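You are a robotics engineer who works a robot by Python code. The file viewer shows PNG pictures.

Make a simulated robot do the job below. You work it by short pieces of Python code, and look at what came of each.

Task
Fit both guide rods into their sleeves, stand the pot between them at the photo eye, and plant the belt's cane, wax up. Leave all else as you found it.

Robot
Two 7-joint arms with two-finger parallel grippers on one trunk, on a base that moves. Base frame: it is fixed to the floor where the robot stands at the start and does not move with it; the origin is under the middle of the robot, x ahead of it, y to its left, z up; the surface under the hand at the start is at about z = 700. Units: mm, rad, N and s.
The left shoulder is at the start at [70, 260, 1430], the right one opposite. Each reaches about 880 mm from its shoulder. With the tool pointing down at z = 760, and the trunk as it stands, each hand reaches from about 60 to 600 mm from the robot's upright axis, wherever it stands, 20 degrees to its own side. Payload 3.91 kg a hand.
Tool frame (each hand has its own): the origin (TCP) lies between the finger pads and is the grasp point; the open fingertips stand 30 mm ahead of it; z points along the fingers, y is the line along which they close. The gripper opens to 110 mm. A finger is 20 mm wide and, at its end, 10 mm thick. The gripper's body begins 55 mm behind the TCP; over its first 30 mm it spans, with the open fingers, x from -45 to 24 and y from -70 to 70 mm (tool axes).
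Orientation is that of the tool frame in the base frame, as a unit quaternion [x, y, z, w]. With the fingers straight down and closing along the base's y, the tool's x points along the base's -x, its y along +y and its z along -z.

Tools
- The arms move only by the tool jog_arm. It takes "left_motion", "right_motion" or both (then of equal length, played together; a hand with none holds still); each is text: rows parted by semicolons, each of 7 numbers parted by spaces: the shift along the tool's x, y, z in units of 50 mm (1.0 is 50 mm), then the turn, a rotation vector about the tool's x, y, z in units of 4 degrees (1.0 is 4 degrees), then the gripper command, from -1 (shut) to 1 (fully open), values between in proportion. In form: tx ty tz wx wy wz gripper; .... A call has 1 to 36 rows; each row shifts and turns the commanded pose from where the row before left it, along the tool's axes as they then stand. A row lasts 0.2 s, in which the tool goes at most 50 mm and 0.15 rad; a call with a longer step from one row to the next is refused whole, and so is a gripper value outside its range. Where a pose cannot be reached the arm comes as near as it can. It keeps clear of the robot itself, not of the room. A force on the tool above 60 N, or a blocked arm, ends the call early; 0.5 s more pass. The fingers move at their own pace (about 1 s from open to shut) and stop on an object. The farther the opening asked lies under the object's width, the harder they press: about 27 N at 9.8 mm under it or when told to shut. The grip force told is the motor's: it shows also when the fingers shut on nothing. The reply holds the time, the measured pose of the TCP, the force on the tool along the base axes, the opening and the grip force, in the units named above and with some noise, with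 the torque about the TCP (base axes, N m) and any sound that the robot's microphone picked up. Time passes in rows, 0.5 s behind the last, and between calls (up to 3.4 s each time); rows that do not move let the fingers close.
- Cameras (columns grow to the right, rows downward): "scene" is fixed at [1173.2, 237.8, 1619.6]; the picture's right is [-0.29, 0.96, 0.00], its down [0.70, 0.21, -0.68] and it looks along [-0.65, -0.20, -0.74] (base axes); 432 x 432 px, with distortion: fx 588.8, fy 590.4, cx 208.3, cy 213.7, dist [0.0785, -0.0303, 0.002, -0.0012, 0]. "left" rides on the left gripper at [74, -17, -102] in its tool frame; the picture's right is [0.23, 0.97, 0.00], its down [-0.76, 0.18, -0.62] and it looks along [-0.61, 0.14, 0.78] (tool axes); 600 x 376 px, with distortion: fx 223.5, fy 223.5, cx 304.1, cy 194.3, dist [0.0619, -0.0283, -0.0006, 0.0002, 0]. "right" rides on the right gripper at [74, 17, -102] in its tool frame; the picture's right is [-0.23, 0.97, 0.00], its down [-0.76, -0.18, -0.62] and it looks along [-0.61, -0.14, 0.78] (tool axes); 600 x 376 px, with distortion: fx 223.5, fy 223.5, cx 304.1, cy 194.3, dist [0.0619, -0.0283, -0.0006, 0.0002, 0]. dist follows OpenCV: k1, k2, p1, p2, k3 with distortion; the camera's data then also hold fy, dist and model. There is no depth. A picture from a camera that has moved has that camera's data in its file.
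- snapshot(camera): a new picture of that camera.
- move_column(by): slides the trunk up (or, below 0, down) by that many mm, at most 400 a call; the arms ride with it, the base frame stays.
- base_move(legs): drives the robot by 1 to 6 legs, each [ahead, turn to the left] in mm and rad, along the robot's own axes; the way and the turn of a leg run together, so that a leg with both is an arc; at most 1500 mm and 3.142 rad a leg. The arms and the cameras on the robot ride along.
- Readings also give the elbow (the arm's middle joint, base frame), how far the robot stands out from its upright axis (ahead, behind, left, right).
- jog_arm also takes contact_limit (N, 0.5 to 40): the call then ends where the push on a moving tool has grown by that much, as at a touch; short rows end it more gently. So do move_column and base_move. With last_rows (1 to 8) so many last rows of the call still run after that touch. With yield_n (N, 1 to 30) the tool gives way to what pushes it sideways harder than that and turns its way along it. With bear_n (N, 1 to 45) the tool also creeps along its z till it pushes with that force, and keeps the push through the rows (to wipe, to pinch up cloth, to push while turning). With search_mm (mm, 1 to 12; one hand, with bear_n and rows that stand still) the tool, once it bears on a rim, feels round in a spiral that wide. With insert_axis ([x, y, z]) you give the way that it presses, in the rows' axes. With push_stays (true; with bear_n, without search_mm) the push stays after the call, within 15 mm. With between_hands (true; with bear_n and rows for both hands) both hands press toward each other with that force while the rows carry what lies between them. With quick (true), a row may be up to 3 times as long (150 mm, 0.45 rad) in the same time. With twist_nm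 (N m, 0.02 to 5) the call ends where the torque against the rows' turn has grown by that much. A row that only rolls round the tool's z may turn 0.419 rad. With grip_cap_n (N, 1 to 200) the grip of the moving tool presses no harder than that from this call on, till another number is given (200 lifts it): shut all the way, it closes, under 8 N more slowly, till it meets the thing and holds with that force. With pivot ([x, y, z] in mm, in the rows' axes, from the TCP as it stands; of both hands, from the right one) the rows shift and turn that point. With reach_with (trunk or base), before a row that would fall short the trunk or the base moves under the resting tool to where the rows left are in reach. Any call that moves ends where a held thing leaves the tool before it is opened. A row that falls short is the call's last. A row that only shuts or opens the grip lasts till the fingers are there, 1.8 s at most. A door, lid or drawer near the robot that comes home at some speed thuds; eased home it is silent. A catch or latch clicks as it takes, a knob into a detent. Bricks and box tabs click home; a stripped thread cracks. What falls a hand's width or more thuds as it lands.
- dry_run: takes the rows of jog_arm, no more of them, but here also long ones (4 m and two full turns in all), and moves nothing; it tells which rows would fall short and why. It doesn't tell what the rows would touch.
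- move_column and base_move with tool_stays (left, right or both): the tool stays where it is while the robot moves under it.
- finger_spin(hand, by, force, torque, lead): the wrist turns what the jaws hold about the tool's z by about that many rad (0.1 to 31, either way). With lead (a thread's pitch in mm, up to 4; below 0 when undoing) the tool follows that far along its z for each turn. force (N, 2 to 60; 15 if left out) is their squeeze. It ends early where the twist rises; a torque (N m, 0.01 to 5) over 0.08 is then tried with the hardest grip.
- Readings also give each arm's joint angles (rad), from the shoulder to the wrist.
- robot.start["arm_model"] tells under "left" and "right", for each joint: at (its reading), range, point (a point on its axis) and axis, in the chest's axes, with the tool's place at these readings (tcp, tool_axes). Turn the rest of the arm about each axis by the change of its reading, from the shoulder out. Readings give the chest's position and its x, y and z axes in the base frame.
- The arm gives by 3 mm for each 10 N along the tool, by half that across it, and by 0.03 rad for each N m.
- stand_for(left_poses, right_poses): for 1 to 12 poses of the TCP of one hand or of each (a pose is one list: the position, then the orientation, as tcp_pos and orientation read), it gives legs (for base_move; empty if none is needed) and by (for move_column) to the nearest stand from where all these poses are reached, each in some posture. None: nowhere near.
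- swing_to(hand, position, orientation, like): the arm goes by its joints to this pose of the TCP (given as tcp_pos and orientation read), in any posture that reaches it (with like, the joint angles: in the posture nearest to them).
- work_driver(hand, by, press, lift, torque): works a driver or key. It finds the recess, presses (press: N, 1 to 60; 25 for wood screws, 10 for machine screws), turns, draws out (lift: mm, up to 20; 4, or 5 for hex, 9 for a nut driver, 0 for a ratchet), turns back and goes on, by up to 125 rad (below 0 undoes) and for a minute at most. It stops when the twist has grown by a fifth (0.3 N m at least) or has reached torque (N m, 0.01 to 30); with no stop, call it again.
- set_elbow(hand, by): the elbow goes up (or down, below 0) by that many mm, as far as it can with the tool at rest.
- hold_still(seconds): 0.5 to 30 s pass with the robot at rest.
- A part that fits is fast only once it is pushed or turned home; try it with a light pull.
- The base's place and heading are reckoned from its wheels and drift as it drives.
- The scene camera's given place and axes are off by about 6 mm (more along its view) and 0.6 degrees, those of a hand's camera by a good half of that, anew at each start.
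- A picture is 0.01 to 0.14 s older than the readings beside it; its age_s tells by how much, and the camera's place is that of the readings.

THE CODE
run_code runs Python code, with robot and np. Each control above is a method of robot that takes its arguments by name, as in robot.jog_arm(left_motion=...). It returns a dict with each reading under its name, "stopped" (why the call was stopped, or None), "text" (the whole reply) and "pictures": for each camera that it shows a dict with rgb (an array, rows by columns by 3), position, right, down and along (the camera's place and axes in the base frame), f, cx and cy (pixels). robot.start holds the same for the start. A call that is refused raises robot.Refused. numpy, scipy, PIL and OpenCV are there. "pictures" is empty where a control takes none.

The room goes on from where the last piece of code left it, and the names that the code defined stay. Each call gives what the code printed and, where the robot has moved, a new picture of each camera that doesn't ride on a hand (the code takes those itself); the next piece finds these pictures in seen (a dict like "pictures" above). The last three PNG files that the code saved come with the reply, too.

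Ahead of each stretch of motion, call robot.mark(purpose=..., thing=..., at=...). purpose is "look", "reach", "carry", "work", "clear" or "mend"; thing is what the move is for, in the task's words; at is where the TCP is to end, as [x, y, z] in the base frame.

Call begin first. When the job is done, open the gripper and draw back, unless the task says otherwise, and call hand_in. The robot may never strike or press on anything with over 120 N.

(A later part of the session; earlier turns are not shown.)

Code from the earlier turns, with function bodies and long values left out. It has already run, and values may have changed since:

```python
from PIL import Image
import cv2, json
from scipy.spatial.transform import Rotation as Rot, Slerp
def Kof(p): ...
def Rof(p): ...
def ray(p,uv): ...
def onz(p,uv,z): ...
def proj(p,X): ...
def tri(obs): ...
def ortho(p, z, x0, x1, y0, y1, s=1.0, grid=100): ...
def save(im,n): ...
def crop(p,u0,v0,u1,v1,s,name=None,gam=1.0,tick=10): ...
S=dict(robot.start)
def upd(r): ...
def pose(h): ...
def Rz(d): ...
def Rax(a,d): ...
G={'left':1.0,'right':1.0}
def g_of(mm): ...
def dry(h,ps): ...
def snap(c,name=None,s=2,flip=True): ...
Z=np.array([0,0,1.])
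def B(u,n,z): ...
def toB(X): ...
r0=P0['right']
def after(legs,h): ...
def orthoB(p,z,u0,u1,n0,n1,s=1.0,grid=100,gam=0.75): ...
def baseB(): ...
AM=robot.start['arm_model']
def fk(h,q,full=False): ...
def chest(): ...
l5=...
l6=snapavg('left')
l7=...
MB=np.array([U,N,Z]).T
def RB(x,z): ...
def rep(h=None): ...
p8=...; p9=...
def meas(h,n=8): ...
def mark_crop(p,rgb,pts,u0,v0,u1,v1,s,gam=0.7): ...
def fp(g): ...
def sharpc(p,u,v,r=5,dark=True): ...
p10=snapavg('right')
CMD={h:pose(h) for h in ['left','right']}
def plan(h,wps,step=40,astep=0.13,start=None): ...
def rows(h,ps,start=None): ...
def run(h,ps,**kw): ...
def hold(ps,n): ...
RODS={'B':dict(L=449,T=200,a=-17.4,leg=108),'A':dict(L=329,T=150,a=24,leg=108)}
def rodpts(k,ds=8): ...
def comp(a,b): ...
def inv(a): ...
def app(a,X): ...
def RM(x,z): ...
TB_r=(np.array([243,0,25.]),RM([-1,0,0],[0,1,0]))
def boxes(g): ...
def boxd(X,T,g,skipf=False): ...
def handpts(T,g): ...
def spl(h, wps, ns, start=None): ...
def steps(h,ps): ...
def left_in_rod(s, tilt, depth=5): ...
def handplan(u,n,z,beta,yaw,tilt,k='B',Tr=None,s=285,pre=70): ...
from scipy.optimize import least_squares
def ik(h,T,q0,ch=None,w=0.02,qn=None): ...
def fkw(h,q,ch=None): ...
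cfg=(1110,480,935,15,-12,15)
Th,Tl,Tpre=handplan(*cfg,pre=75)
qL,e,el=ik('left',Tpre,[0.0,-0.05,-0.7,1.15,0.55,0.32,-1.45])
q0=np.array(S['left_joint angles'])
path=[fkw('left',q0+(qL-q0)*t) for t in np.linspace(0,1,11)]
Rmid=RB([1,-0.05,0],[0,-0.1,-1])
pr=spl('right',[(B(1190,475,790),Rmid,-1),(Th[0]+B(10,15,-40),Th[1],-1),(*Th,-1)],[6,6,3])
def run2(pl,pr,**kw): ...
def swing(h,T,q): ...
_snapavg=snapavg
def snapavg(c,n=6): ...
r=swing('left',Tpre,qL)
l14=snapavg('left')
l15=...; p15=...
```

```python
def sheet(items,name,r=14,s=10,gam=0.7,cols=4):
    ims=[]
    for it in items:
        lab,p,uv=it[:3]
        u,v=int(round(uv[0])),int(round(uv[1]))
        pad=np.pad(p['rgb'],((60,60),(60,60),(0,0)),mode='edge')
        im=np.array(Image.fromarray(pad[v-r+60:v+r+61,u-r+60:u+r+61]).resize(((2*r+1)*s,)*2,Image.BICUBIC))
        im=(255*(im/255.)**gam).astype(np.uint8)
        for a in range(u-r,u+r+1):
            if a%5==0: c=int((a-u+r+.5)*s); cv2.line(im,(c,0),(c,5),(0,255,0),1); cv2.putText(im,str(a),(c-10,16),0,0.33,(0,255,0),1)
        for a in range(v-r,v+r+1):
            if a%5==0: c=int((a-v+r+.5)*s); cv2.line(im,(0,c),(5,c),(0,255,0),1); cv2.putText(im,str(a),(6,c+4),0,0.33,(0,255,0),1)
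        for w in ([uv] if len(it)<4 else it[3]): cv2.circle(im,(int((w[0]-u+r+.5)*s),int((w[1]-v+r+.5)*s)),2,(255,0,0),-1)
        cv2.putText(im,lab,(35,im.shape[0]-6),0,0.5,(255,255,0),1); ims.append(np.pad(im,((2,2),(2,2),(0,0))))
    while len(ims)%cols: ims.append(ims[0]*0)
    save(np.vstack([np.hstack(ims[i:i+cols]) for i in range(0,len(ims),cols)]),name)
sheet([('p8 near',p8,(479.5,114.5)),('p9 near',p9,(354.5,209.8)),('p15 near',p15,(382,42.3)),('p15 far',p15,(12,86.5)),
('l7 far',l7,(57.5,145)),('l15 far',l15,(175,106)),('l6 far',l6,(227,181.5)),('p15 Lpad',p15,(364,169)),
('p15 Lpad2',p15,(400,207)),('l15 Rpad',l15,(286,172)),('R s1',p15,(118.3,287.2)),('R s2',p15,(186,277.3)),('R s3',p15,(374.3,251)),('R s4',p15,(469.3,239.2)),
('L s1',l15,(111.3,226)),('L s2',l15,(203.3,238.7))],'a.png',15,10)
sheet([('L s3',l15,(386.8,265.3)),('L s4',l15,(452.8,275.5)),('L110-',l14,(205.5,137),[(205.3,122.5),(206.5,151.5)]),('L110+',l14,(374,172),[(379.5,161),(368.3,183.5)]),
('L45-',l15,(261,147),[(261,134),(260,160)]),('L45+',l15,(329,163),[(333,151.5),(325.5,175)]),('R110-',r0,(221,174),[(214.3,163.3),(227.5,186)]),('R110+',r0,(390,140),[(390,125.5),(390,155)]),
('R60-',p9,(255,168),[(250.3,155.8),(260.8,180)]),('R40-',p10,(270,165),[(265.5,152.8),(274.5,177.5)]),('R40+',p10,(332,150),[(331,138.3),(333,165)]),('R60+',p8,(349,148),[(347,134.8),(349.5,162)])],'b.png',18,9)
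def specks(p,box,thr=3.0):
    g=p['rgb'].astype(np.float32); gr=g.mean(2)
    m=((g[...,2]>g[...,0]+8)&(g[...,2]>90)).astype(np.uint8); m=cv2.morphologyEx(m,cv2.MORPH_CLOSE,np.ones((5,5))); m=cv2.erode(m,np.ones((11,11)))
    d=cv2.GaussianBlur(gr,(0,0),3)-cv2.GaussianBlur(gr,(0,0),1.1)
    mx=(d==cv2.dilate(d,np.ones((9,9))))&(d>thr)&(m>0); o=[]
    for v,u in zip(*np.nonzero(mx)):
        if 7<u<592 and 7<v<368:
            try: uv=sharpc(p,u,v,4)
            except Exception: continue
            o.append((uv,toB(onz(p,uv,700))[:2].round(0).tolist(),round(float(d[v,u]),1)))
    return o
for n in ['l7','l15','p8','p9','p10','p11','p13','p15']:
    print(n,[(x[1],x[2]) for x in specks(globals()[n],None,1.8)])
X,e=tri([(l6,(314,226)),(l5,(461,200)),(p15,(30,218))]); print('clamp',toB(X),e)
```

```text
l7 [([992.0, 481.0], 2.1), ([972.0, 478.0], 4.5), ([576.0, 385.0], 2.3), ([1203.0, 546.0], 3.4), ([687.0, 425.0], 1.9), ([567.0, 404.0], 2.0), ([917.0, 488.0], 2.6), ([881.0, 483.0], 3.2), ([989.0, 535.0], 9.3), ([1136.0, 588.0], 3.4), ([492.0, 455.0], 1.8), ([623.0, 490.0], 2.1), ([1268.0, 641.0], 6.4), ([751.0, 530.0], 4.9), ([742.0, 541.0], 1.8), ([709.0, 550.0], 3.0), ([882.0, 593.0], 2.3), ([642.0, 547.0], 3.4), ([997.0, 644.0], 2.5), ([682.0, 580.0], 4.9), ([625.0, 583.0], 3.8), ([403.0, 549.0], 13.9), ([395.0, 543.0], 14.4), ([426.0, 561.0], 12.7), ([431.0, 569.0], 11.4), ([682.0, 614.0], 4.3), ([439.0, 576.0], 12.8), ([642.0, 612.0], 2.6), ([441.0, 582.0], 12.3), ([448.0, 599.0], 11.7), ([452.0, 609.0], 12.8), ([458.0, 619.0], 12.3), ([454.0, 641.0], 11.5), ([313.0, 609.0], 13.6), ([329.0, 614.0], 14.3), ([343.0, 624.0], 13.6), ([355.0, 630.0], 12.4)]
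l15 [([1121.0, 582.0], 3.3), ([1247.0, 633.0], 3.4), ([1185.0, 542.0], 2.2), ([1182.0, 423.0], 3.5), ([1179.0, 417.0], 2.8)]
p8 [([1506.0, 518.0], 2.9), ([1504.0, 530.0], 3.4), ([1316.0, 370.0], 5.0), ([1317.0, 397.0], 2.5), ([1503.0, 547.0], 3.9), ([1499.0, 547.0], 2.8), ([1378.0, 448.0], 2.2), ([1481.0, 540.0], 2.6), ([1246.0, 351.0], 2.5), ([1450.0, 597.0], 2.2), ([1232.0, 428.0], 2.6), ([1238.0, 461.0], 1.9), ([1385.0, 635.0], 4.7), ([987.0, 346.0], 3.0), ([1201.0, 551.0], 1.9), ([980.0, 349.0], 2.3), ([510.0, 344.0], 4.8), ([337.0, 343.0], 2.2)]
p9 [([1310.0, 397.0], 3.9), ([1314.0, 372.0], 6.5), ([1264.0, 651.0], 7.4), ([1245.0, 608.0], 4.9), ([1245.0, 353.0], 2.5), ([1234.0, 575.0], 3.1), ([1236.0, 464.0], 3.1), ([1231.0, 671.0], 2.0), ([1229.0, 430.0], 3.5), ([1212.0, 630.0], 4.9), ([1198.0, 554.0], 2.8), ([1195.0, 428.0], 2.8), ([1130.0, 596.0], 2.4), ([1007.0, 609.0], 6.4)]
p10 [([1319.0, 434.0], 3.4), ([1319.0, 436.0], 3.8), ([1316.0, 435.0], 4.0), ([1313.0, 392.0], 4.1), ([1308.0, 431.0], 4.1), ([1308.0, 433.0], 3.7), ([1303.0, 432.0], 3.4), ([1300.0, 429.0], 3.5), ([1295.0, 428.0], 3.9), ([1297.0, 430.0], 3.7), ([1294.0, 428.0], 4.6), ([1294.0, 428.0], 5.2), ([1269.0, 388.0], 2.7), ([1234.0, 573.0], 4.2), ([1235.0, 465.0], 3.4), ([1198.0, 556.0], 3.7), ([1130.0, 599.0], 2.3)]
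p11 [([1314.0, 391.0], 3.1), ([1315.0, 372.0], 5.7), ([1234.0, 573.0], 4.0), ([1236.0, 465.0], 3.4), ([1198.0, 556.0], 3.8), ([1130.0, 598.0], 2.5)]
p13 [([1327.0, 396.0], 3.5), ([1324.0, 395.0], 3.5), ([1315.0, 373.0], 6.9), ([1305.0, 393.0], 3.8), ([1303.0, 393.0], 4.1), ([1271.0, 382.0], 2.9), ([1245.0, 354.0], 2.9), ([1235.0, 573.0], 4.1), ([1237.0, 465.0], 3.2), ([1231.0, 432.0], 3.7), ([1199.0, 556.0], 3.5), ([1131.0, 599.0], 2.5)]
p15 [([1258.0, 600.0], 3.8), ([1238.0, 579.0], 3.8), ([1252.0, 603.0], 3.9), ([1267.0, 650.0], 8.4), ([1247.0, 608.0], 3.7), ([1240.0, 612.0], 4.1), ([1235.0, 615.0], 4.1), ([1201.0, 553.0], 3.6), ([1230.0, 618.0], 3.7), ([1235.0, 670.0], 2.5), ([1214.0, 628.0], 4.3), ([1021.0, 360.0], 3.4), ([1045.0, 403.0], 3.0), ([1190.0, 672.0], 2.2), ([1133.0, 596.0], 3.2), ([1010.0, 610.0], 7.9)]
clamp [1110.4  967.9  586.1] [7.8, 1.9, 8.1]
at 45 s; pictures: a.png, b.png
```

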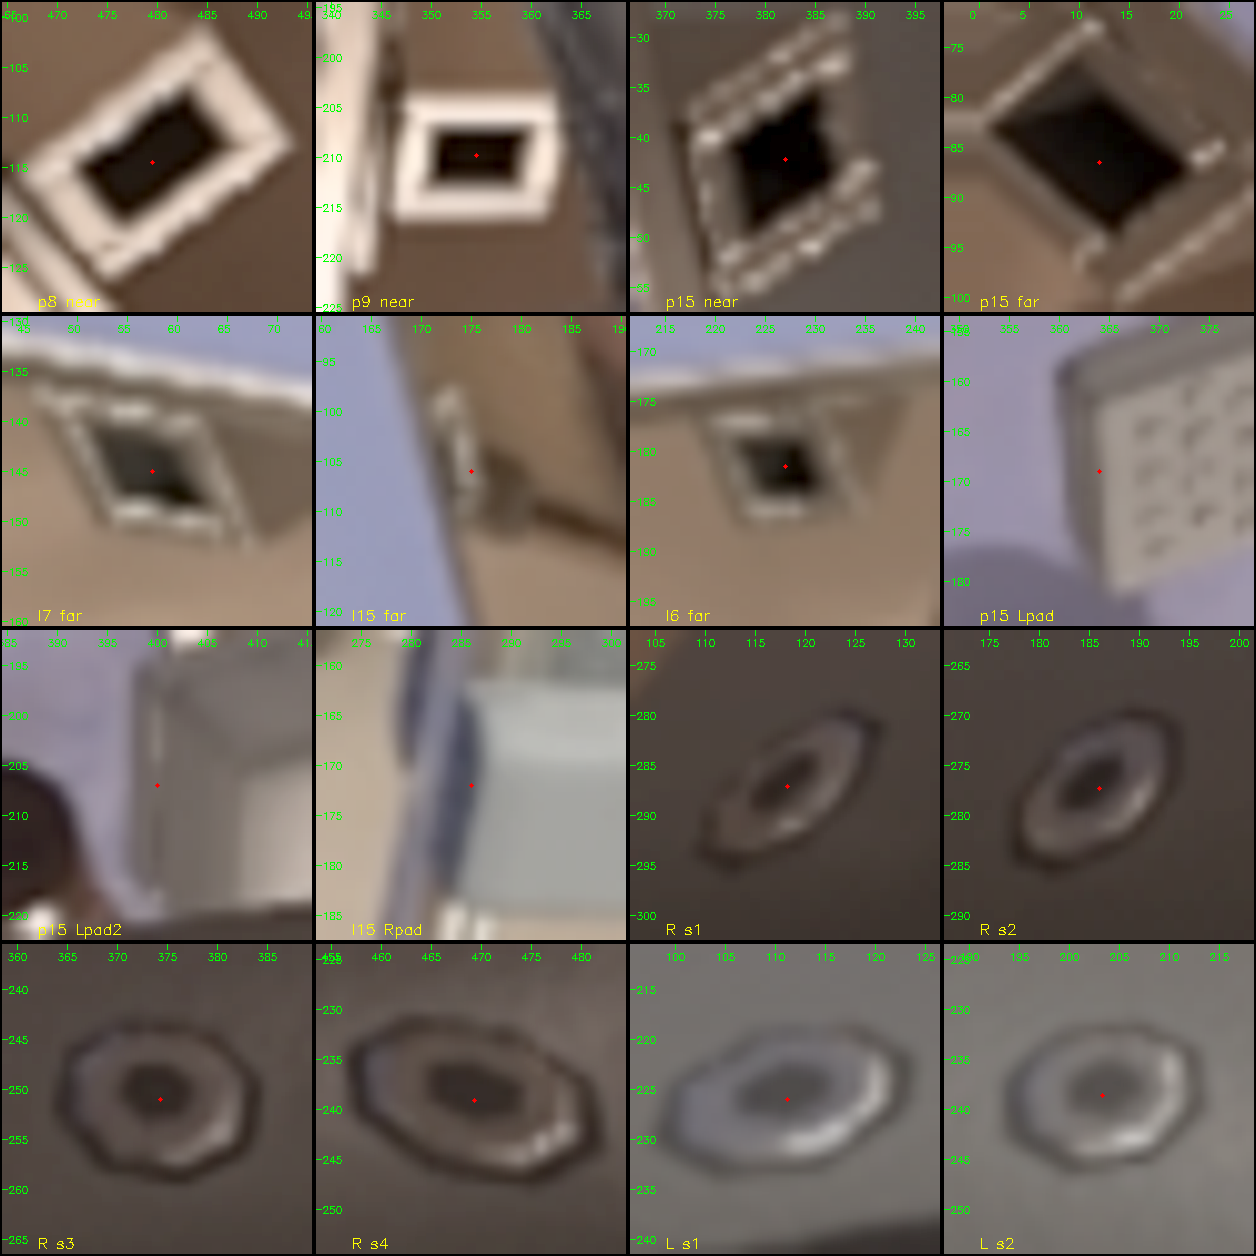

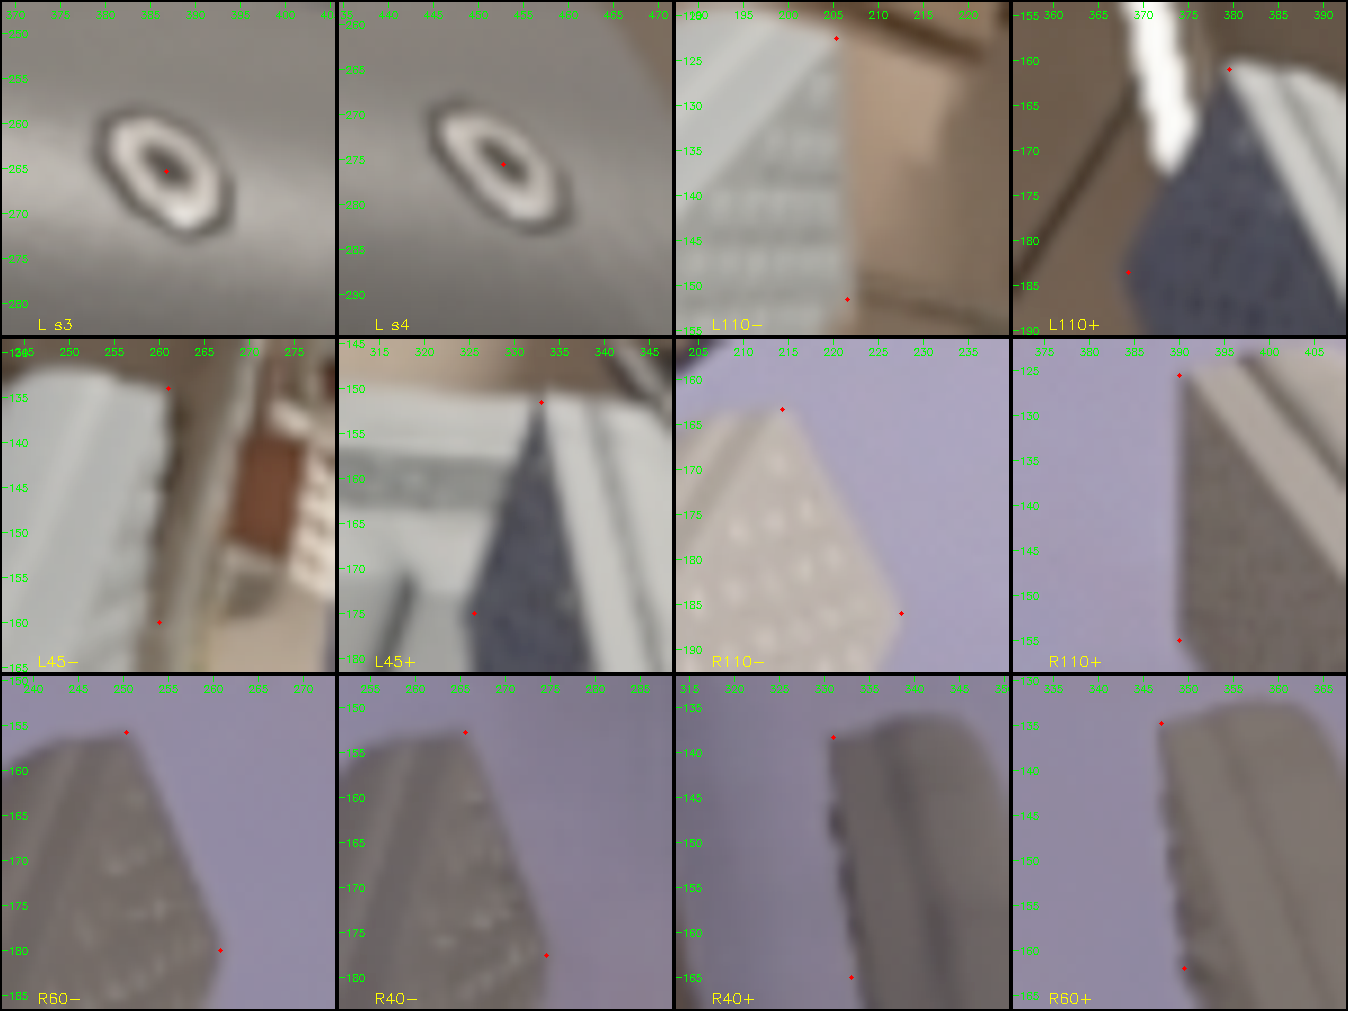

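```python
for p in (l14,l15,p15):
    T=p['T'][p['cam']]; print(app(inv(T),p['position']).round(2).tolist(),T[1].inv().apply(p['along']).round(4).tolist(),T[1].inv().apply(p['right']).round(4).tolist())
def camT(p): return (np.array(p['position'],float),Rot.from_matrix(Rof(p).T))
NOM={'left':(np.array([74,-17.2,-101.2]),RM([0.2268,0.974,0],[-0.6075,0.1415,0.7816])),'right':(np.array([74,17.2,-101.2]),RM([-0.2268,0.974,0],[-0.6075,-0.1415,0.7816]))}
PIC={n:globals()[n] for n in ['l7','l15','p8','p9','p10','p11','p13','p15']}
def hof(n): return 'left' if n[0]=='l' else 'right'
SPK=[(1012,608),(1132,596),(1200,553),(1266,649),(1236,464),(1235,574),(1315,371),(1245,352),(1231,430),(1213,629),(1246,608)]
OBS=[]   # (picture, point name, uv, sigma)
for n,p in PIC.items():
    off={'l7':np.array([3,-8]),'l15':np.array([-14,-13])}.get(n,0)
    for uv,xy,d in specks(p,None,1.8):
        dd=np.linalg.norm(np.array(SPK)-(np.array(xy)-off),axis=1)
        if dd.min()<(7 if n=='l15' else 5.5): OBS.append((n,'s%d'%dd.argmin(),uv,0.5))
OBS+=[('p8','near',(479.4,114.3),.3),('p9','near',(354.6,209.8),.3),('p15','near',(382,42.5),.4),('p15','far',(11.3,85.7),.7),('l7','far',(57.4,144.7),.4),('l15','far',(173.5,104.5),1.2)]
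PTS={'s%d'%i:B(*s,700) for i,s in enumerate(SPK)}; PTS['near']=B(1078,295,680); PTS['far']=B(1255,720,680)
OWN=[('right','scr',0,(117.9,286.9)),('right','scr',1,(185.3,276.7)),('right','scr',2,(374.2,250.3)),('right','scr',3,(468.8,238.4)),
('left','scr',0,(111,225.3)),('left','scr',1,(203.1,238.2)),('left','scr',2,(386.7,265.1)),('left','scr',3,(452.5,275.4))]
for h,g,s,a,b in [('left',110.2,-1,(205.5,122.5),(207,152)),('left',110.2,1,(379.2,160.7),(367.3,184)),('left',45.2,-1,(261,134.3),(259,161)),('left',45.2,1,(333,151),(324.6,175.5)),('right',110,-1,(214.5,163.2),(227.5,186)),('right',110,1,(390,125.3),(390,155)),('right',59.7,-1,(250.3,155.8),(260.8,180)),('right',59.7,1,(346.8,134.8),(349.3,162)),('right',39.9,-1,(265.5,152.8),(274.7,177.5)),('right',39.9,1,(330.3,138.3),(333,165))]:
    OWN+=[(h,'pad',(1,s,g),a),(h,'pad',(-1,s,g),b)]
CROSS=[('p15','l15',(-1,-1,45.2),(363.7,162.5),.7),('p15','l15',(1,-1,45.2),(365.3,181.7),.7)]
def pj(T,X):
    c=T[1].inv().apply(np.atleast_2d(X)-T[0]); x=c[:,0]/c[:,2]; y=c[:,1]/c[:,2]; r2=x*x+y*y; f=1+0.0619*r2-0.0283*r2*r2; p1,p2=-0.0006,0.0002
    return np.stack([223.5*(x*f+2*p1*x*y+p2*(r2+2*x*x))+304.1,223.5*(y*f+p1*(r2+2*y*y)+2*p2*x*y)+194.3],1)
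def dT(v): return (np.array(v[:3]),Rot.from_rotvec(np.radians(v[3:6])))
CAL={}
def bundle(verbose=True):
    pn=list(PIC); wn=[k for k in PTS if sum(o[1]==k for o in OBS)>=2]
    TT={n:comp(camT(PIC[n]),inv(NOM[hof(n)])) for n in pn}
    x0=np.r_[np.zeros(12),[24,-65,20,38],[10,0,30],0,np.zeros(6*len(pn)),np.concatenate([PTS[k] for k in wn])]
    def un(x):
        M={'left':comp(NOM['left'],dT(x[:6])),'right':comp(NOM['right'],dT(x[6:12]))}
        T={n:comp(TT[n],dT(x[20+6*i:26+6*i])) for i,n in enumerate(pn)}
        W=dict(zip(wn,x[20+6*len(pn):].reshape(-1,3))); return M,T,W
    def f(x,show=False):
        M,T,W=un(x); r=[x[:12]/np.tile([2.5]*3+[.3]*3,2),[(x[16]-10)/.5,x[17]/1,(x[18]-30)/.5,x[19]/.5],x[20:20+6*len(pn)]/np.tile([.4]*3+[.1]*3,len(pn))]
        pad=lambda k:[k[0]*x[16],k[1]*(k[2]/2+x[17]),x[18]]
        for h in M:
            O=[o for o in OWN if o[0]==h]
            X=[[x[12],[-x[15],-x[14],x[14],x[15]][o[2]],x[13]] if o[1]=='scr' else pad(o[2]) for o in O]
            e=pj(M[h],np.array(X))-[o[3] for o in O]; r.append(e.ravel()/0.5)
            if show: print(h,e.round(1).tolist())
        for n in pn:
            O=[o for o in OBS if o[0]==n and o[1] in W]
            if not O: continue
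            e=pj(comp(T[n],M[hof(n)]),np.array([W[o[1]] for o in O]))-[o[2] for o in O]; r.append((e/np.array([[o[3]] for o in O])).ravel())
            if show: print(n,[(o[1],*a) for o,a in zip(O,e.round(1).tolist())])
        for n,m,k,uv,sg in CROSS:
            e=pj(comp(T[n],M[hof(n)]),app(T[m],pad(k)))[0]-uv; r.append(e/sg)
            if show: print('cross',e)
        r.append([(W[k][2]-700-x[19])/.2 for k in wn if k[0]=='s'])
        return np.concatenate(r)
    s=least_squares(f,x0,loss='soft_l1',f_scale=2,x_scale='jac'); x=s.x; M,T,W=un(x)
    if verbose: f(x,True)
    print('cost',s.cost,len(s.fun)-len(x),x[:20].round(2).tolist())
    if verbose: print(x[20:20+6*len(pn)].reshape(-1,6).round(2).tolist())
    CAL['M']=M;CAL['T']=T;PTS.update(W)
    cov=np.linalg.inv(s.jac.T@s.jac); sd=np.sqrt(np.diag(cov))[20+6*len(pn):].reshape(-1,3)
    for k,d in zip(wn,sd):
        if k[0]!='s': print(k,toB(W[k]),d)
    for h in M: print(h,M[h][0])
bundle()
```

```text
[73.9, -18.97, -102.34] [-0.6068, 0.1398, 0.7824] [0.226, 0.9741, 0.0014]
[73.15, -18.03, -101.9] [-0.6062, 0.1369, 0.7834] [0.2252, 0.9743, 0.0041]
[75.21, 16.29, -102.12] [-0.6082, -0.1436, 0.7806] [-0.2273, 0.9738, 0.0019]
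left [[0.0, 0.0], [0.3, -0.1], [0.1, 0.2], [-0.2, 0.3], [0.1, -0.3], [-0.1, -0.9], [0.3, 0.1], [0.3, -0.3], [-0.1, 0.5], [-1.3, 0.6], [-0.0, -0.2], [-0.3, -0.4]]
right [[-0.0, -0.0], [-0.0, 0.2], [0.1, -0.1], [0.1, -0.3], [-0.3, -0.1], [-0.1, 0.4], [-0.2, 0.2], [-0.6, -0.4], [0.3, -0.2], [0.4, -0.1], [-0.5, 0.3], [0.2, 0.6], [-0.2, -0.3], [0.1, -0.2], [-0.4, 0.4], [1.5, 0.6]]
l7 [('s2', -0.1, 0.1), ('s1', -0.0, 0.2), ('s3', 0.0, -0.2), ('far', -0.0, 0.4)]
l15 [('s1', 0.1, -0.0), ('s3', 0.1, -0.3), ('s2', 0.2, -0.0), ('far', -1.1, 2.0)]
p8 [('s6', 0.2, -0.1), ('s7', 0.0, 0.3), ('s8', 0.2, -0.0), ('s4', 0.1, 0.2), ('s2', 0.2, 0.2), ('near', -0.1, -0.2)]
p9 [('s6', -0.2, -0.5), ('s3', -0.3, -0.4), ('s10', -0.1, 0.7), ('s7', -0.3, -0.1), ('s5', 3.6, -0.0), ('s4', -0.3, -0.1), ('s8', -0.1, -0.2), ('s9', 0.7, 0.4), ('s2', -0.5, -0.4), ('s1', -0.4, -0.3), ('s0', -0.5, -0.0), ('near', -0.0, 0.2)]
p10 [('s5', -0.4, -0.1), ('s4', 0.3, -0.3), ('s2', 0.0, 0.0), ('s1', 0.3, 0.1)]
p11 [('s6', -0.1, 0.1), ('s5', -0.3, 0.0), ('s4', 0.0, 0.1), ('s2', 0.1, -0.1), ('s1', 0.1, -0.1)]
p13 [('s6', 0.0, 0.2), ('s7', 0.4, -0.1), ('s5', -0.0, 0.2), ('s4', -0.1, 0.1), ('s8', 0.0, 0.1), ('s2', 0.2, 0.0), ('s1', -0.0, -0.1)]
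p15 [('s3', 0.4, 0.2), ('s10', -0.2, -0.4), ('s2', 0.2, 0.1), ('s9', -1.2, -0.0), ('s1', 0.4, -0.1), ('s0', 0.5, -0.1), ('near', -0.0, 0.0), ('far', 0.4, -0.2)]
cross [-0.1 -0.3]
cross [-0.3 -0.6]
cost 57.68534772092581 128 [5.96, 2.27, 1.62, -0.1, 0.13, -0.27, 2.52, 0.0, 4.44, -0.08, -0.08, -0.06, 23.12, -63.34, 25.41, 46.19, 9.74, 0.78, 30.23, -0.55]
[[-0.23, 0.0, -0.14, 0.05, -0.09, -0.08], [0.28, 0.42, 0.08, -0.06, 0.01, -0.01], [-0.12, 0.23, 0.04, -0.01, -0.02, -0.04], [0.8, -0.39, 0.07, 0.02, 0.03, 0.07], [0.24, 0.16, 0.05, -0.0, 0.03, 0.01], [-0.04, -0.2, -0.12, 0.02, 0.02, 0.02], [-0.85, 0.35, -0.16, -0.02, -0.03, -0.04], [0.42, 0.18, 0.43, -0.09, 0.05, 0.0]]
near [1083.8  295.4  685.7] [0.9 0.9 1.5]
far [1246.3  716.2  685.1] [1.4 0.8 1.4]
left [  72.6  -10.8 -101.4]
right [ 70.7  19.  -97.7]
at 45 s; pictures: none, as the robot has not moved
```

```python
def cal(p,h=None,name=None):
    h=h or p['cam']; T=CAL['T'][name] if name in CAL['T'] else comp(camT(p),inv(NOM[h]))
    C=comp(T,CAL['M'][h]); q=dict(p); M=C[1].as_matrix(); q['position']=C[0]; q['right'],q['down'],q['along']=M.T; q['Tc']=T; return q
def caln(n): return cal(globals()[n],hof(n),n)
def overlay(q,sets,name=None,s=2,gam=0.7,box=(0,0,600,376),tick=50):
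    im=crop(q,*box,s,None,gam,tick)
    for X,col in sets:
        for uv in proj(q,X): cv2.circle(im,(int((uv[0]-box[0]+.5)*s),int((uv[1]-box[1]+.5)*s)),1 if s<4 else 2,col,-1)
    if name: save(im,name)
    return im
ql=caln('l15'); qr=caln('p15')
overlay(ql,[(app(comp(qr['Tc'],TB_r),rodpts('B')),(255,0,0))],'a.png',4,0.7,(130,0,430,240),10)
save(np.vstack([orthoB(caln('p8'),700,700,1600,250,780,1.4),orthoB(qr,700,700,1600,250,780,1.4)]),'b.png')
def sleeve_ortho(q,X,r=20,s=8):
    b=toB(X); return orthoB(q,b[2],b[0]-r,b[0]+r,b[1]-r,b[1]+r,s,0)[:2*r*s-1,:2*r*s-1]
save(np.hstack([sleeve_ortho(caln(n),PTS[k]) for n,k in [('p8','near'),('p9','near'),('p15','near'),('p15','far')]]),'c.png')
```

```text
at 45 s; pictures: a.png, b.png, c.png
```

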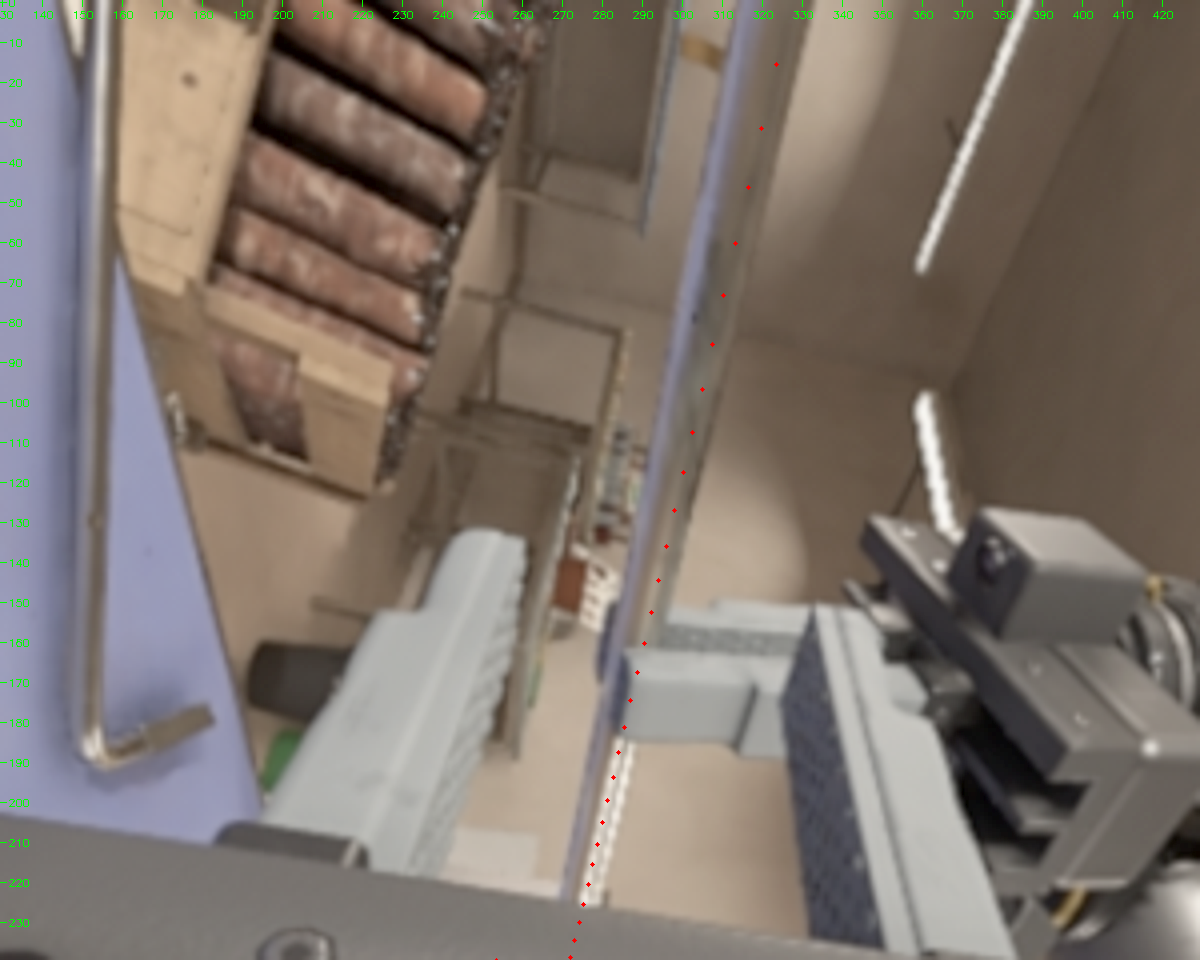

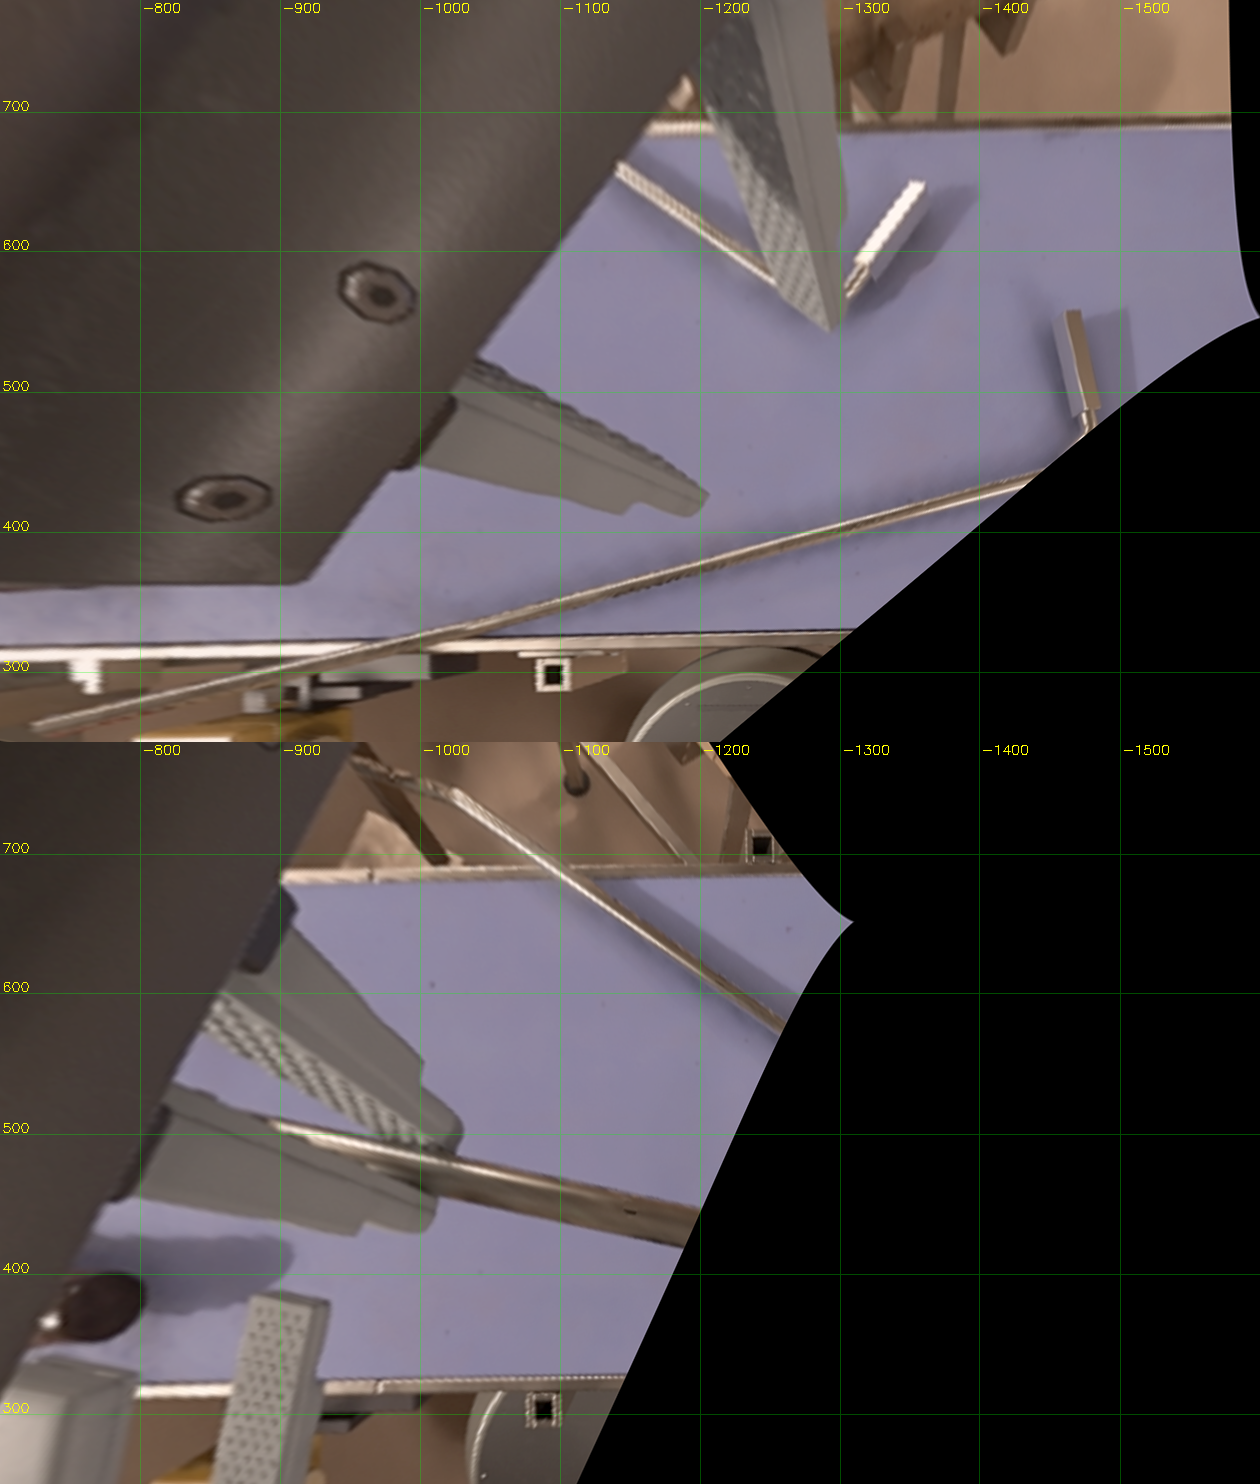

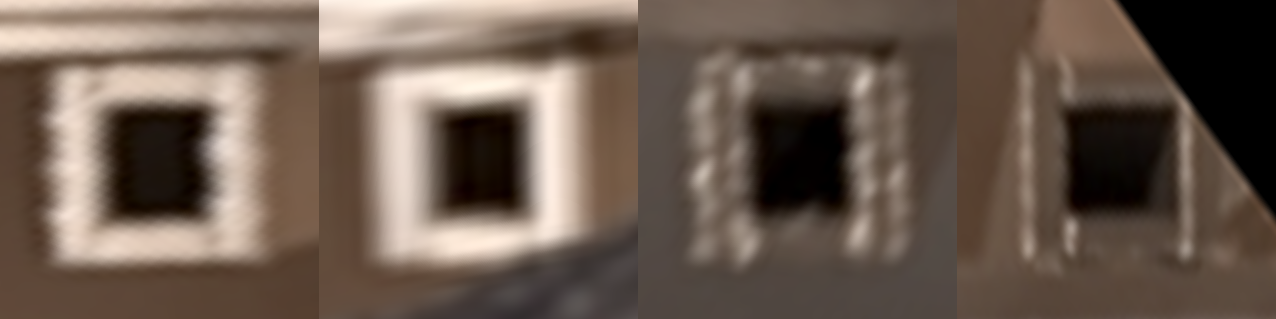

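```python
TB_r=(np.array([243,0,26.8]),TB_r[1])
Tl=comp(comp((qr['Tc'][0],Th[1]),TB_r),left_in_rod(243+36,15)); print(toB(Tl[0]))
robot.mark(purpose='reach',thing='long guide rod',at=Tl[0].tolist())
ps=plan('left',[(Tl[0]+[0,0,0.3],Tl[1],g_of(32),20)])
r=run('left',ps)
l16=snapavg('left'); p16=snapavg('right')
if not r['stopped'] and np.linalg.norm(S['left_force'])<3:
    r=run('left',[(*CMD['left'],-1)]); rep('right')
    l17=snapavg('left'); crop(l17,0,0,600,376,2,'a.png',0.7,50)
    p17=snapavg('right'); crop(p17,0,0,600,376,2,'b.png',0.7,50)
```

```text
[1074.4  478.7  908.9]
left B [1076.1  480.9  910.2] x [-0.978, 0.207, -0.003] z [0.207, 0.978, -0.001] F [ 0.4  0.1 -0.1] T [0.01, -0.01, -0.01] gap 32.4 gf 0.1 q [0.047, -0.129, -0.7, 1.047, 0.543, 0.384, -1.422] elbow [ 883.7   73.8 1060.4]
t 46.2 stopped None chest [1079.5  -36.2 1430.4] ["left joints allow a turn about the tool's z of: [2.618, 0.0]", 'stops so far: 1']
errB [1.7 2.2 1. ] [-0.1 -0.1  0. ]
left B [1076.1  481.   910.1] x [-0.978, 0.208, -0.004] z [0.208, 0.978, 0.002] F [ 0.5  0.4 -0.2] T [0.02, -0.02, 0.02] gap 11.3 gf 26.8 q [0.049, -0.131, -0.7, 1.042, 0.543, 0.386, -1.422] elbow [ 885.4   75.4 1060.6]
t 46.9 stopped None chest [1079.3  -35.5 1430.1] ["left joints allow a turn about the tool's z of: [2.618, 0.0]", 'stops so far: 1']
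errB [1.6 2.3 0.9] [ 0.  -0.3 -0. ]
right B [1111.1  482.   933.2] x [0.978, -0.208, -0.0] z [-0.055, -0.256, -0.965] F [ 0.2  0.9 -3.7] T [-0.02, -0.03, 0.03] gap 11.2 gf 26.8 q [0.784, -0.239, -0.012, 0.541, -1.365, -1.628, 0.206] elbow [1250.3  311.7 1189.6]
t 46.9 stopped None chest [1079.3  -35.5 1430.1] ["left joints allow a turn about the tool's z of: [2.618, 0.0]", 'stops so far: 1']
at 47 s; pictures: scene, a.png, b.png
```

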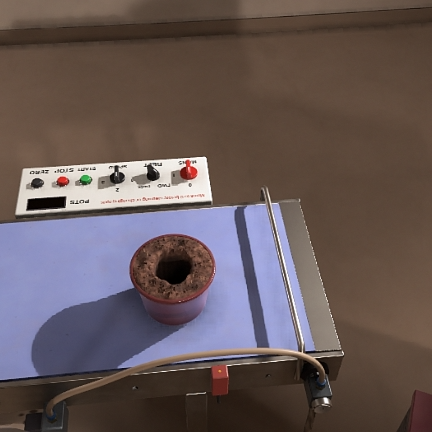

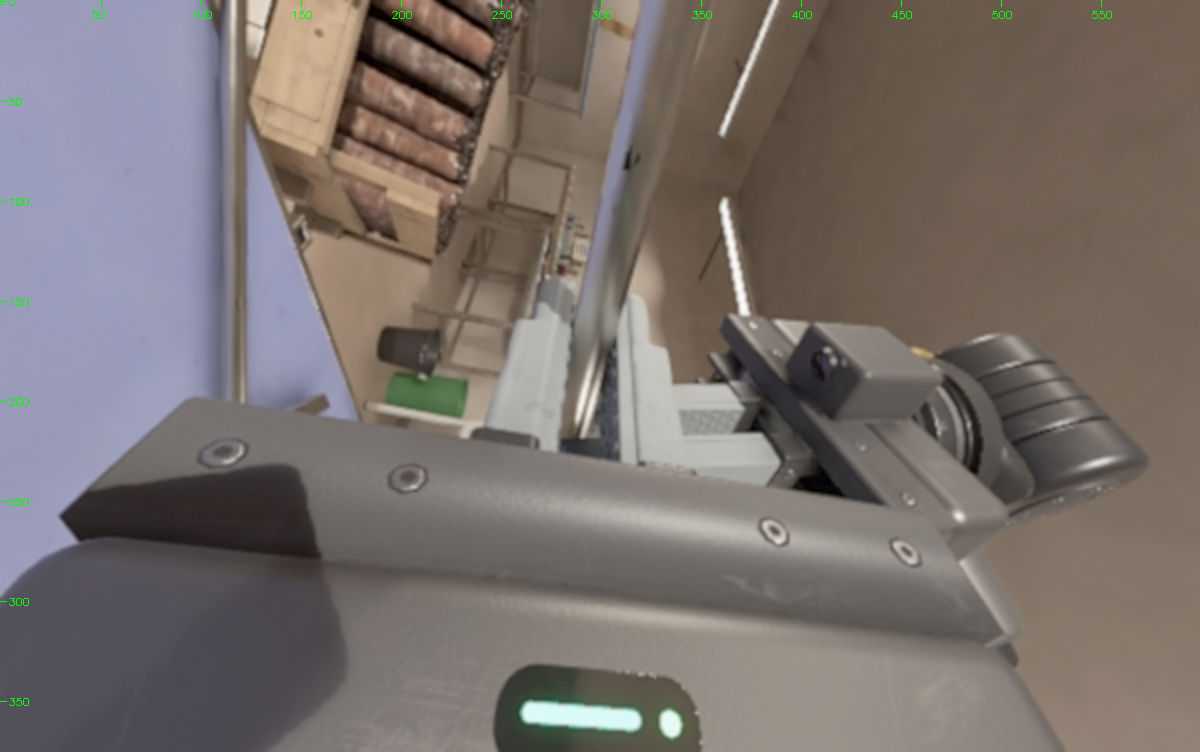

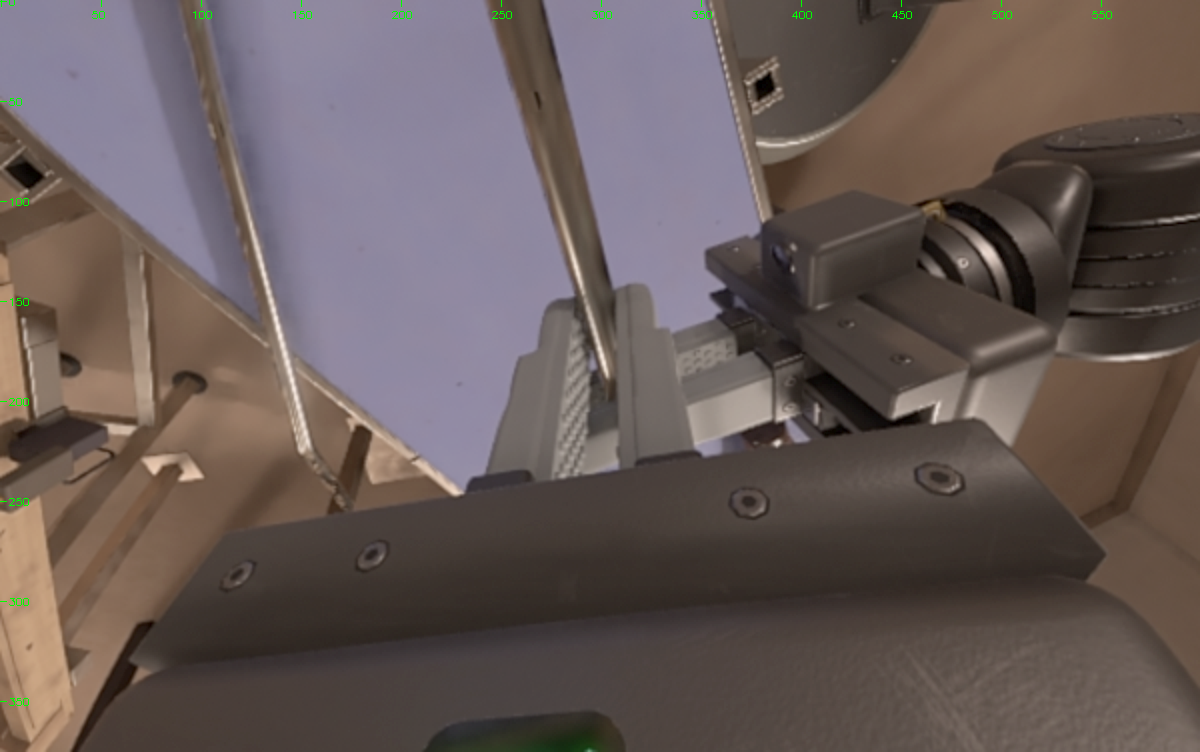

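```python
q8,q9,q15,ql7,ql15=[caln(n) for n in ['p8','p9','p15','l7','l15']]
a=toB(onz(q15,(98,10),706));b=toB(onz(q15,(125,120),706));c=toB(onz(q15,(149,213),706)); print(a,b,c)
print([toB(onz(q9,uv,706)) for uv in [(91,90),(82,160),(73,235)]])
for n,o in [('A tip',[(q15,(174,253)),(ql7,(261,206.5)),(q9,(93,251))]),('A bend',[(q15,(151.5,225)),(q9,(71.5,243)),(ql7,(196,187))]),('A end',[(q8,(179.5,176.5)),(ql15,(181.5,178))]),('crate corner',[(ql15,(226.5,90.5)),(cal(l17),(221,96))]),('crate corner b',[(ql15,(226.5,90.5)),(q8,(18,242))]),('crate corner c',[(ql15,(222,123)),(q8,(18,242))])]:
    X,e=tri(o); print(n,toB(X),e)
dA=(a-c)/np.linalg.norm(a-c); print(dA.round(3).tolist())
cA=a+dA*(1289-a[0])/dA[0]; print(cA)
TA=(B(*cA),RM(MB@-dA,MB@np.array([dA[1],-dA[0],0])))
save(np.vstack([overlay(q,[(app(TA,rodpts('A')),(255,0,0))],None,3,0.7,(0,v,420,v+190),20) for q,v in ((q8,80),(q9,0))]),'a.png')
overlay(ql15,[(app(TA,rodpts('A')),(255,0,0))],'b.png',6,0.7,(100,80,300,220),10)
```

```text
[1250.9  577.5  706. ] [1164.2  639.8  706. ] [1046.6  723.9  706. ]
[array([1253.4,  576.8,  706. ]), array([1176.6,  630.6,  706. ]), array([1045.6,  721.1,  706. ])]
A tip [908.4 821.6 632.9] [1.3, 0.7, 1.3]
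A bend [1025.3  738.2  704. ] [2.0, 0.9, 1.6]
A end [1357.9  636.8  711. ] [0.1, 0.1]
crate corner [1386.1 1063.8  691.9] [2.2, 2.2]
crate corner b [1661.  1479.6  531.8] [49.8, 49.8]
crate corner c [1590.1 1157.9  636.5] [2.9, 2.9]
[0.813, -0.582, 0.0]
[1289.   550.3  706. ]
at 47 s; pictures: a.png, b.png
```

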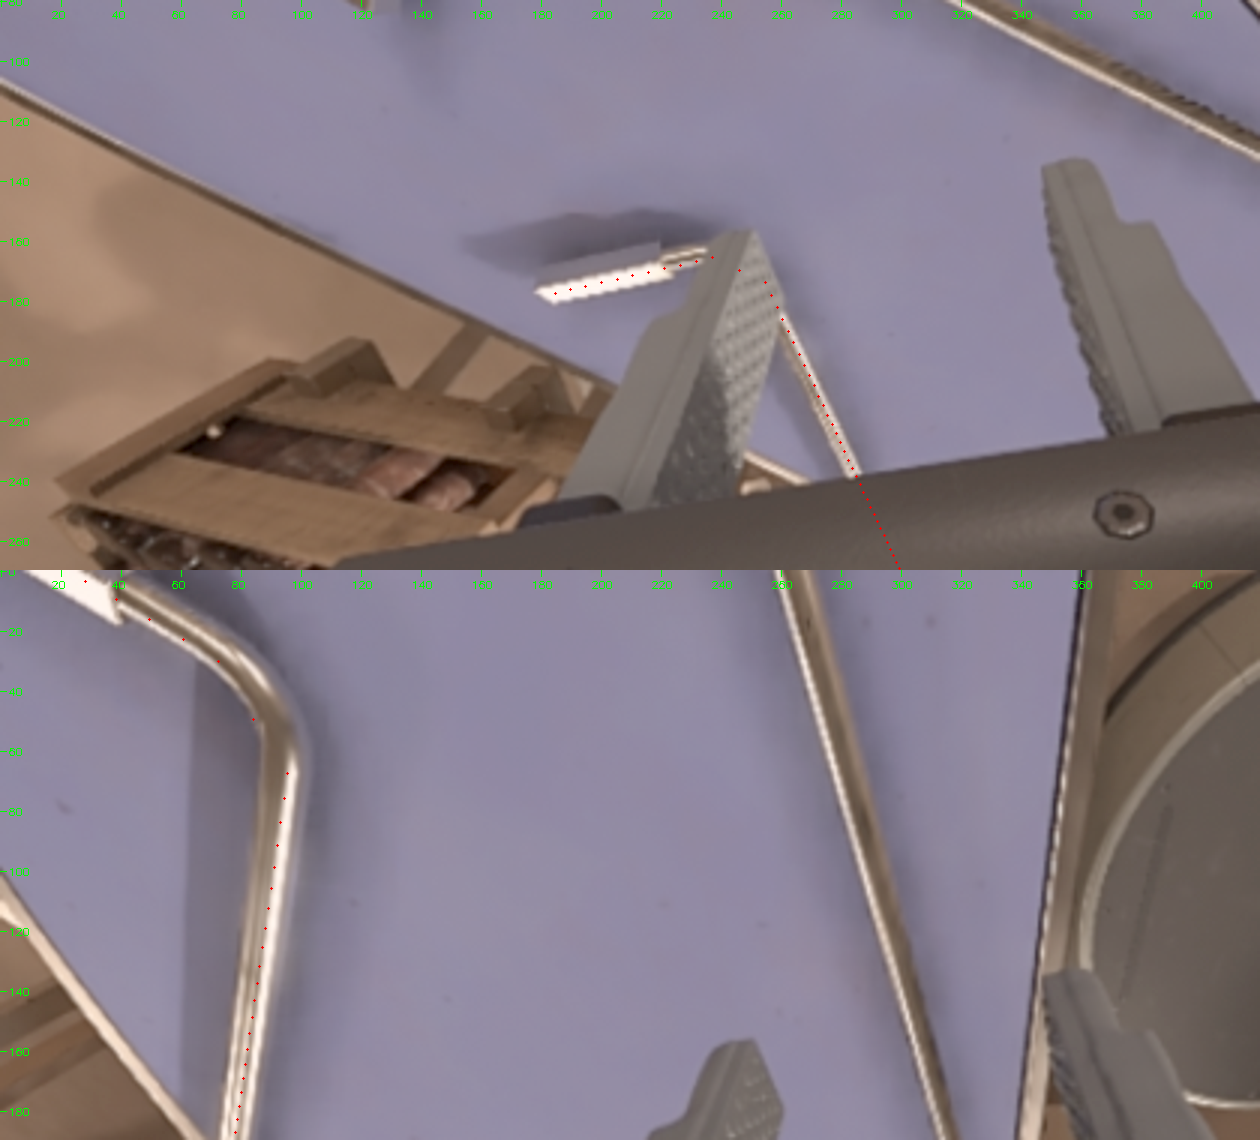

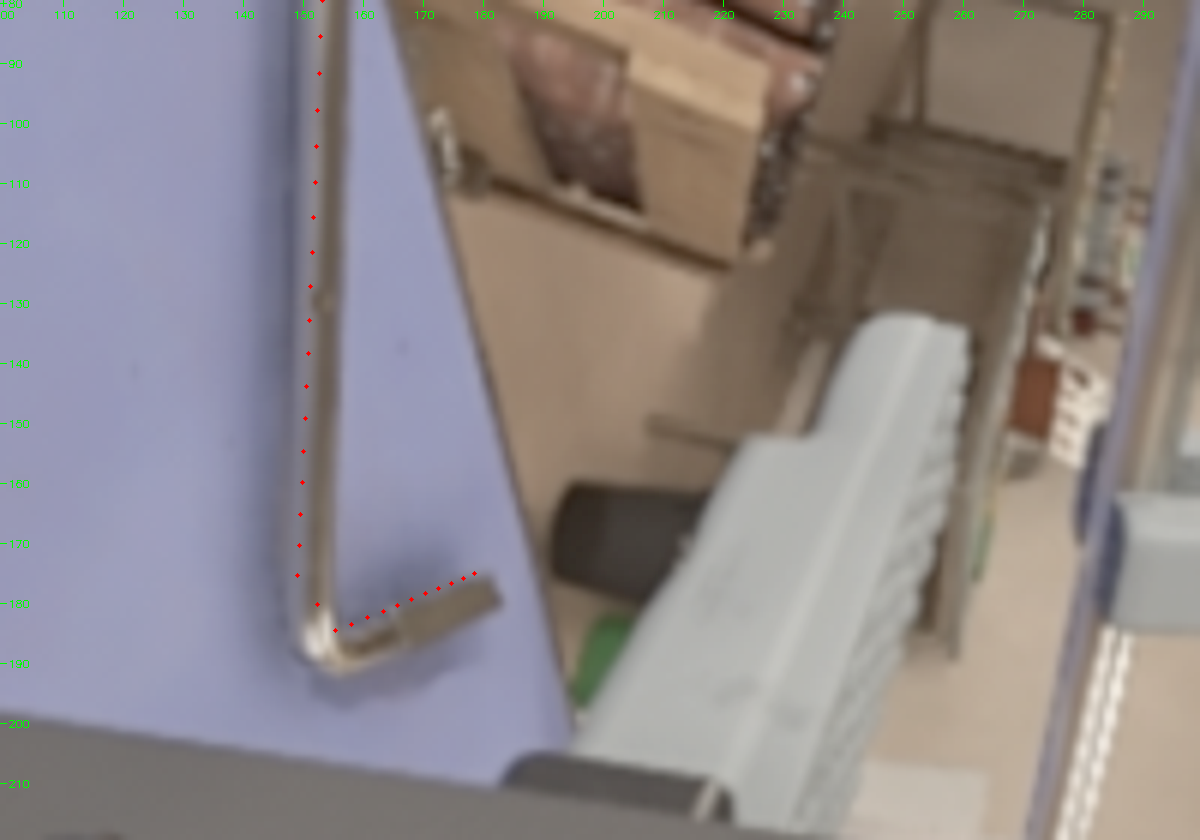

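```python
RODS['A']=dict(L=329,T=160,a=25.8,leg=110); RODS['B']=dict(L=449,T=200,a=-18.3,leg=110)
cA=np.array([1293,547,709.5]); dA=cA-np.array([1025.3,738,705.3]); dA/=np.linalg.norm(dA)
TA=(B(*cA),RM(MB@-dA,MB@np.array([dA[1],-dA[0],0])))
gA=cA-152*dA; print(gA); RgA=RB(dA,[0,0,-1])
TB_l=comp(inv(cal(l17)['Tc']),comp(cal(p17)['Tc'],TB_r)); print(TB_l[0])
TB_l=inv(left_in_rod(279,15,4.5))
BY=0.9
def rodpose(k,bottom,dyaw=0):
    a=np.radians(180+BY-RODS[k]['a']+dyaw); R=RM(MB@[np.cos(a),np.sin(a),0],Z); return (np.array(bottom)+Z*RODS[k]['leg'],R)
Twait=comp(rodpose('B',B(1010,670,755),-5),inv(TB_l)); print(toB(Twait[0]))
pR,RR=CMD['right']; pL,RL=CMD['left']
def blend(a,b,t): return a*Rot.from_rotvec((a.inv()*b).as_rotvec()*t)
g40=g_of(40)
pr=[(pR,RR,g40)]*3+spl('right',[(pR+B(20,12,45),blend(RR,RgA,0.12),g40),(B(1190,560,1010),blend(RR,RgA,0.8),g40)],[3,8])
pl=[(pL,RL,-1)]*5+spl('left',[(B(900,530,880),blend(RL,Twait[1],0.55),-1)],[9])
print(len(pl),len(pr),steps('left',pl),steps('right',pr))
print([round(boxd(app(comp(a[:2],TB_l),rodpts('B')),b[:2],g40)) for a,b in zip(pl,pr)])
print([round(boxd(handpts(b[:2],g40),a[:2],-0.8)) for a,b in zip(pl,pr)])
print(pj(comp(pr[-1][:2],CAL['M']['right']),app(comp(pl[-1][:2],TB_l),[[0,0,0],[0,0,-110]])))
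pr2=spl('right',[(B(gA[0]+5,gA[1]-5,1040),RgA,g40)],[7],pr[-1][:2]); pl2=spl('left',[(*Twait,-1)],[7],pl[-1][:2])
print(pj(comp(pr2[-1][:2],CAL['M']['right']),app(comp(pl2[-1][:2],TB_l),[[0,0,0],[0,0,-110]])))
print(robot.dry_run(left_motion=rows('left',pl+pl2),right_motion=rows('right',pr+pr2))['text'])
```

```text
[1169.3  635.3  707.6]
[-277.7    0.1    2.1]
[739.8 600.4 869.3]
14 14 (np.float64(20.45805146564406), 0.08405239980474233) (np.float64(16.895101196632258), 0.04128438309910266)
[17, 17, 17, 22, 33, 48, 53, 57, 61, 65, 68, 72, 77, 85]
[11, 11, 11, 16, 22, 30, 48, 70, 84, 101, 121, 142, 165, 186]
[[316.1 115.7]
 [274.4 123.2]]
[[365.9 191. ]
 [353.7 155.8]]
every row is in reach
at 47 s; pictures: scene
```

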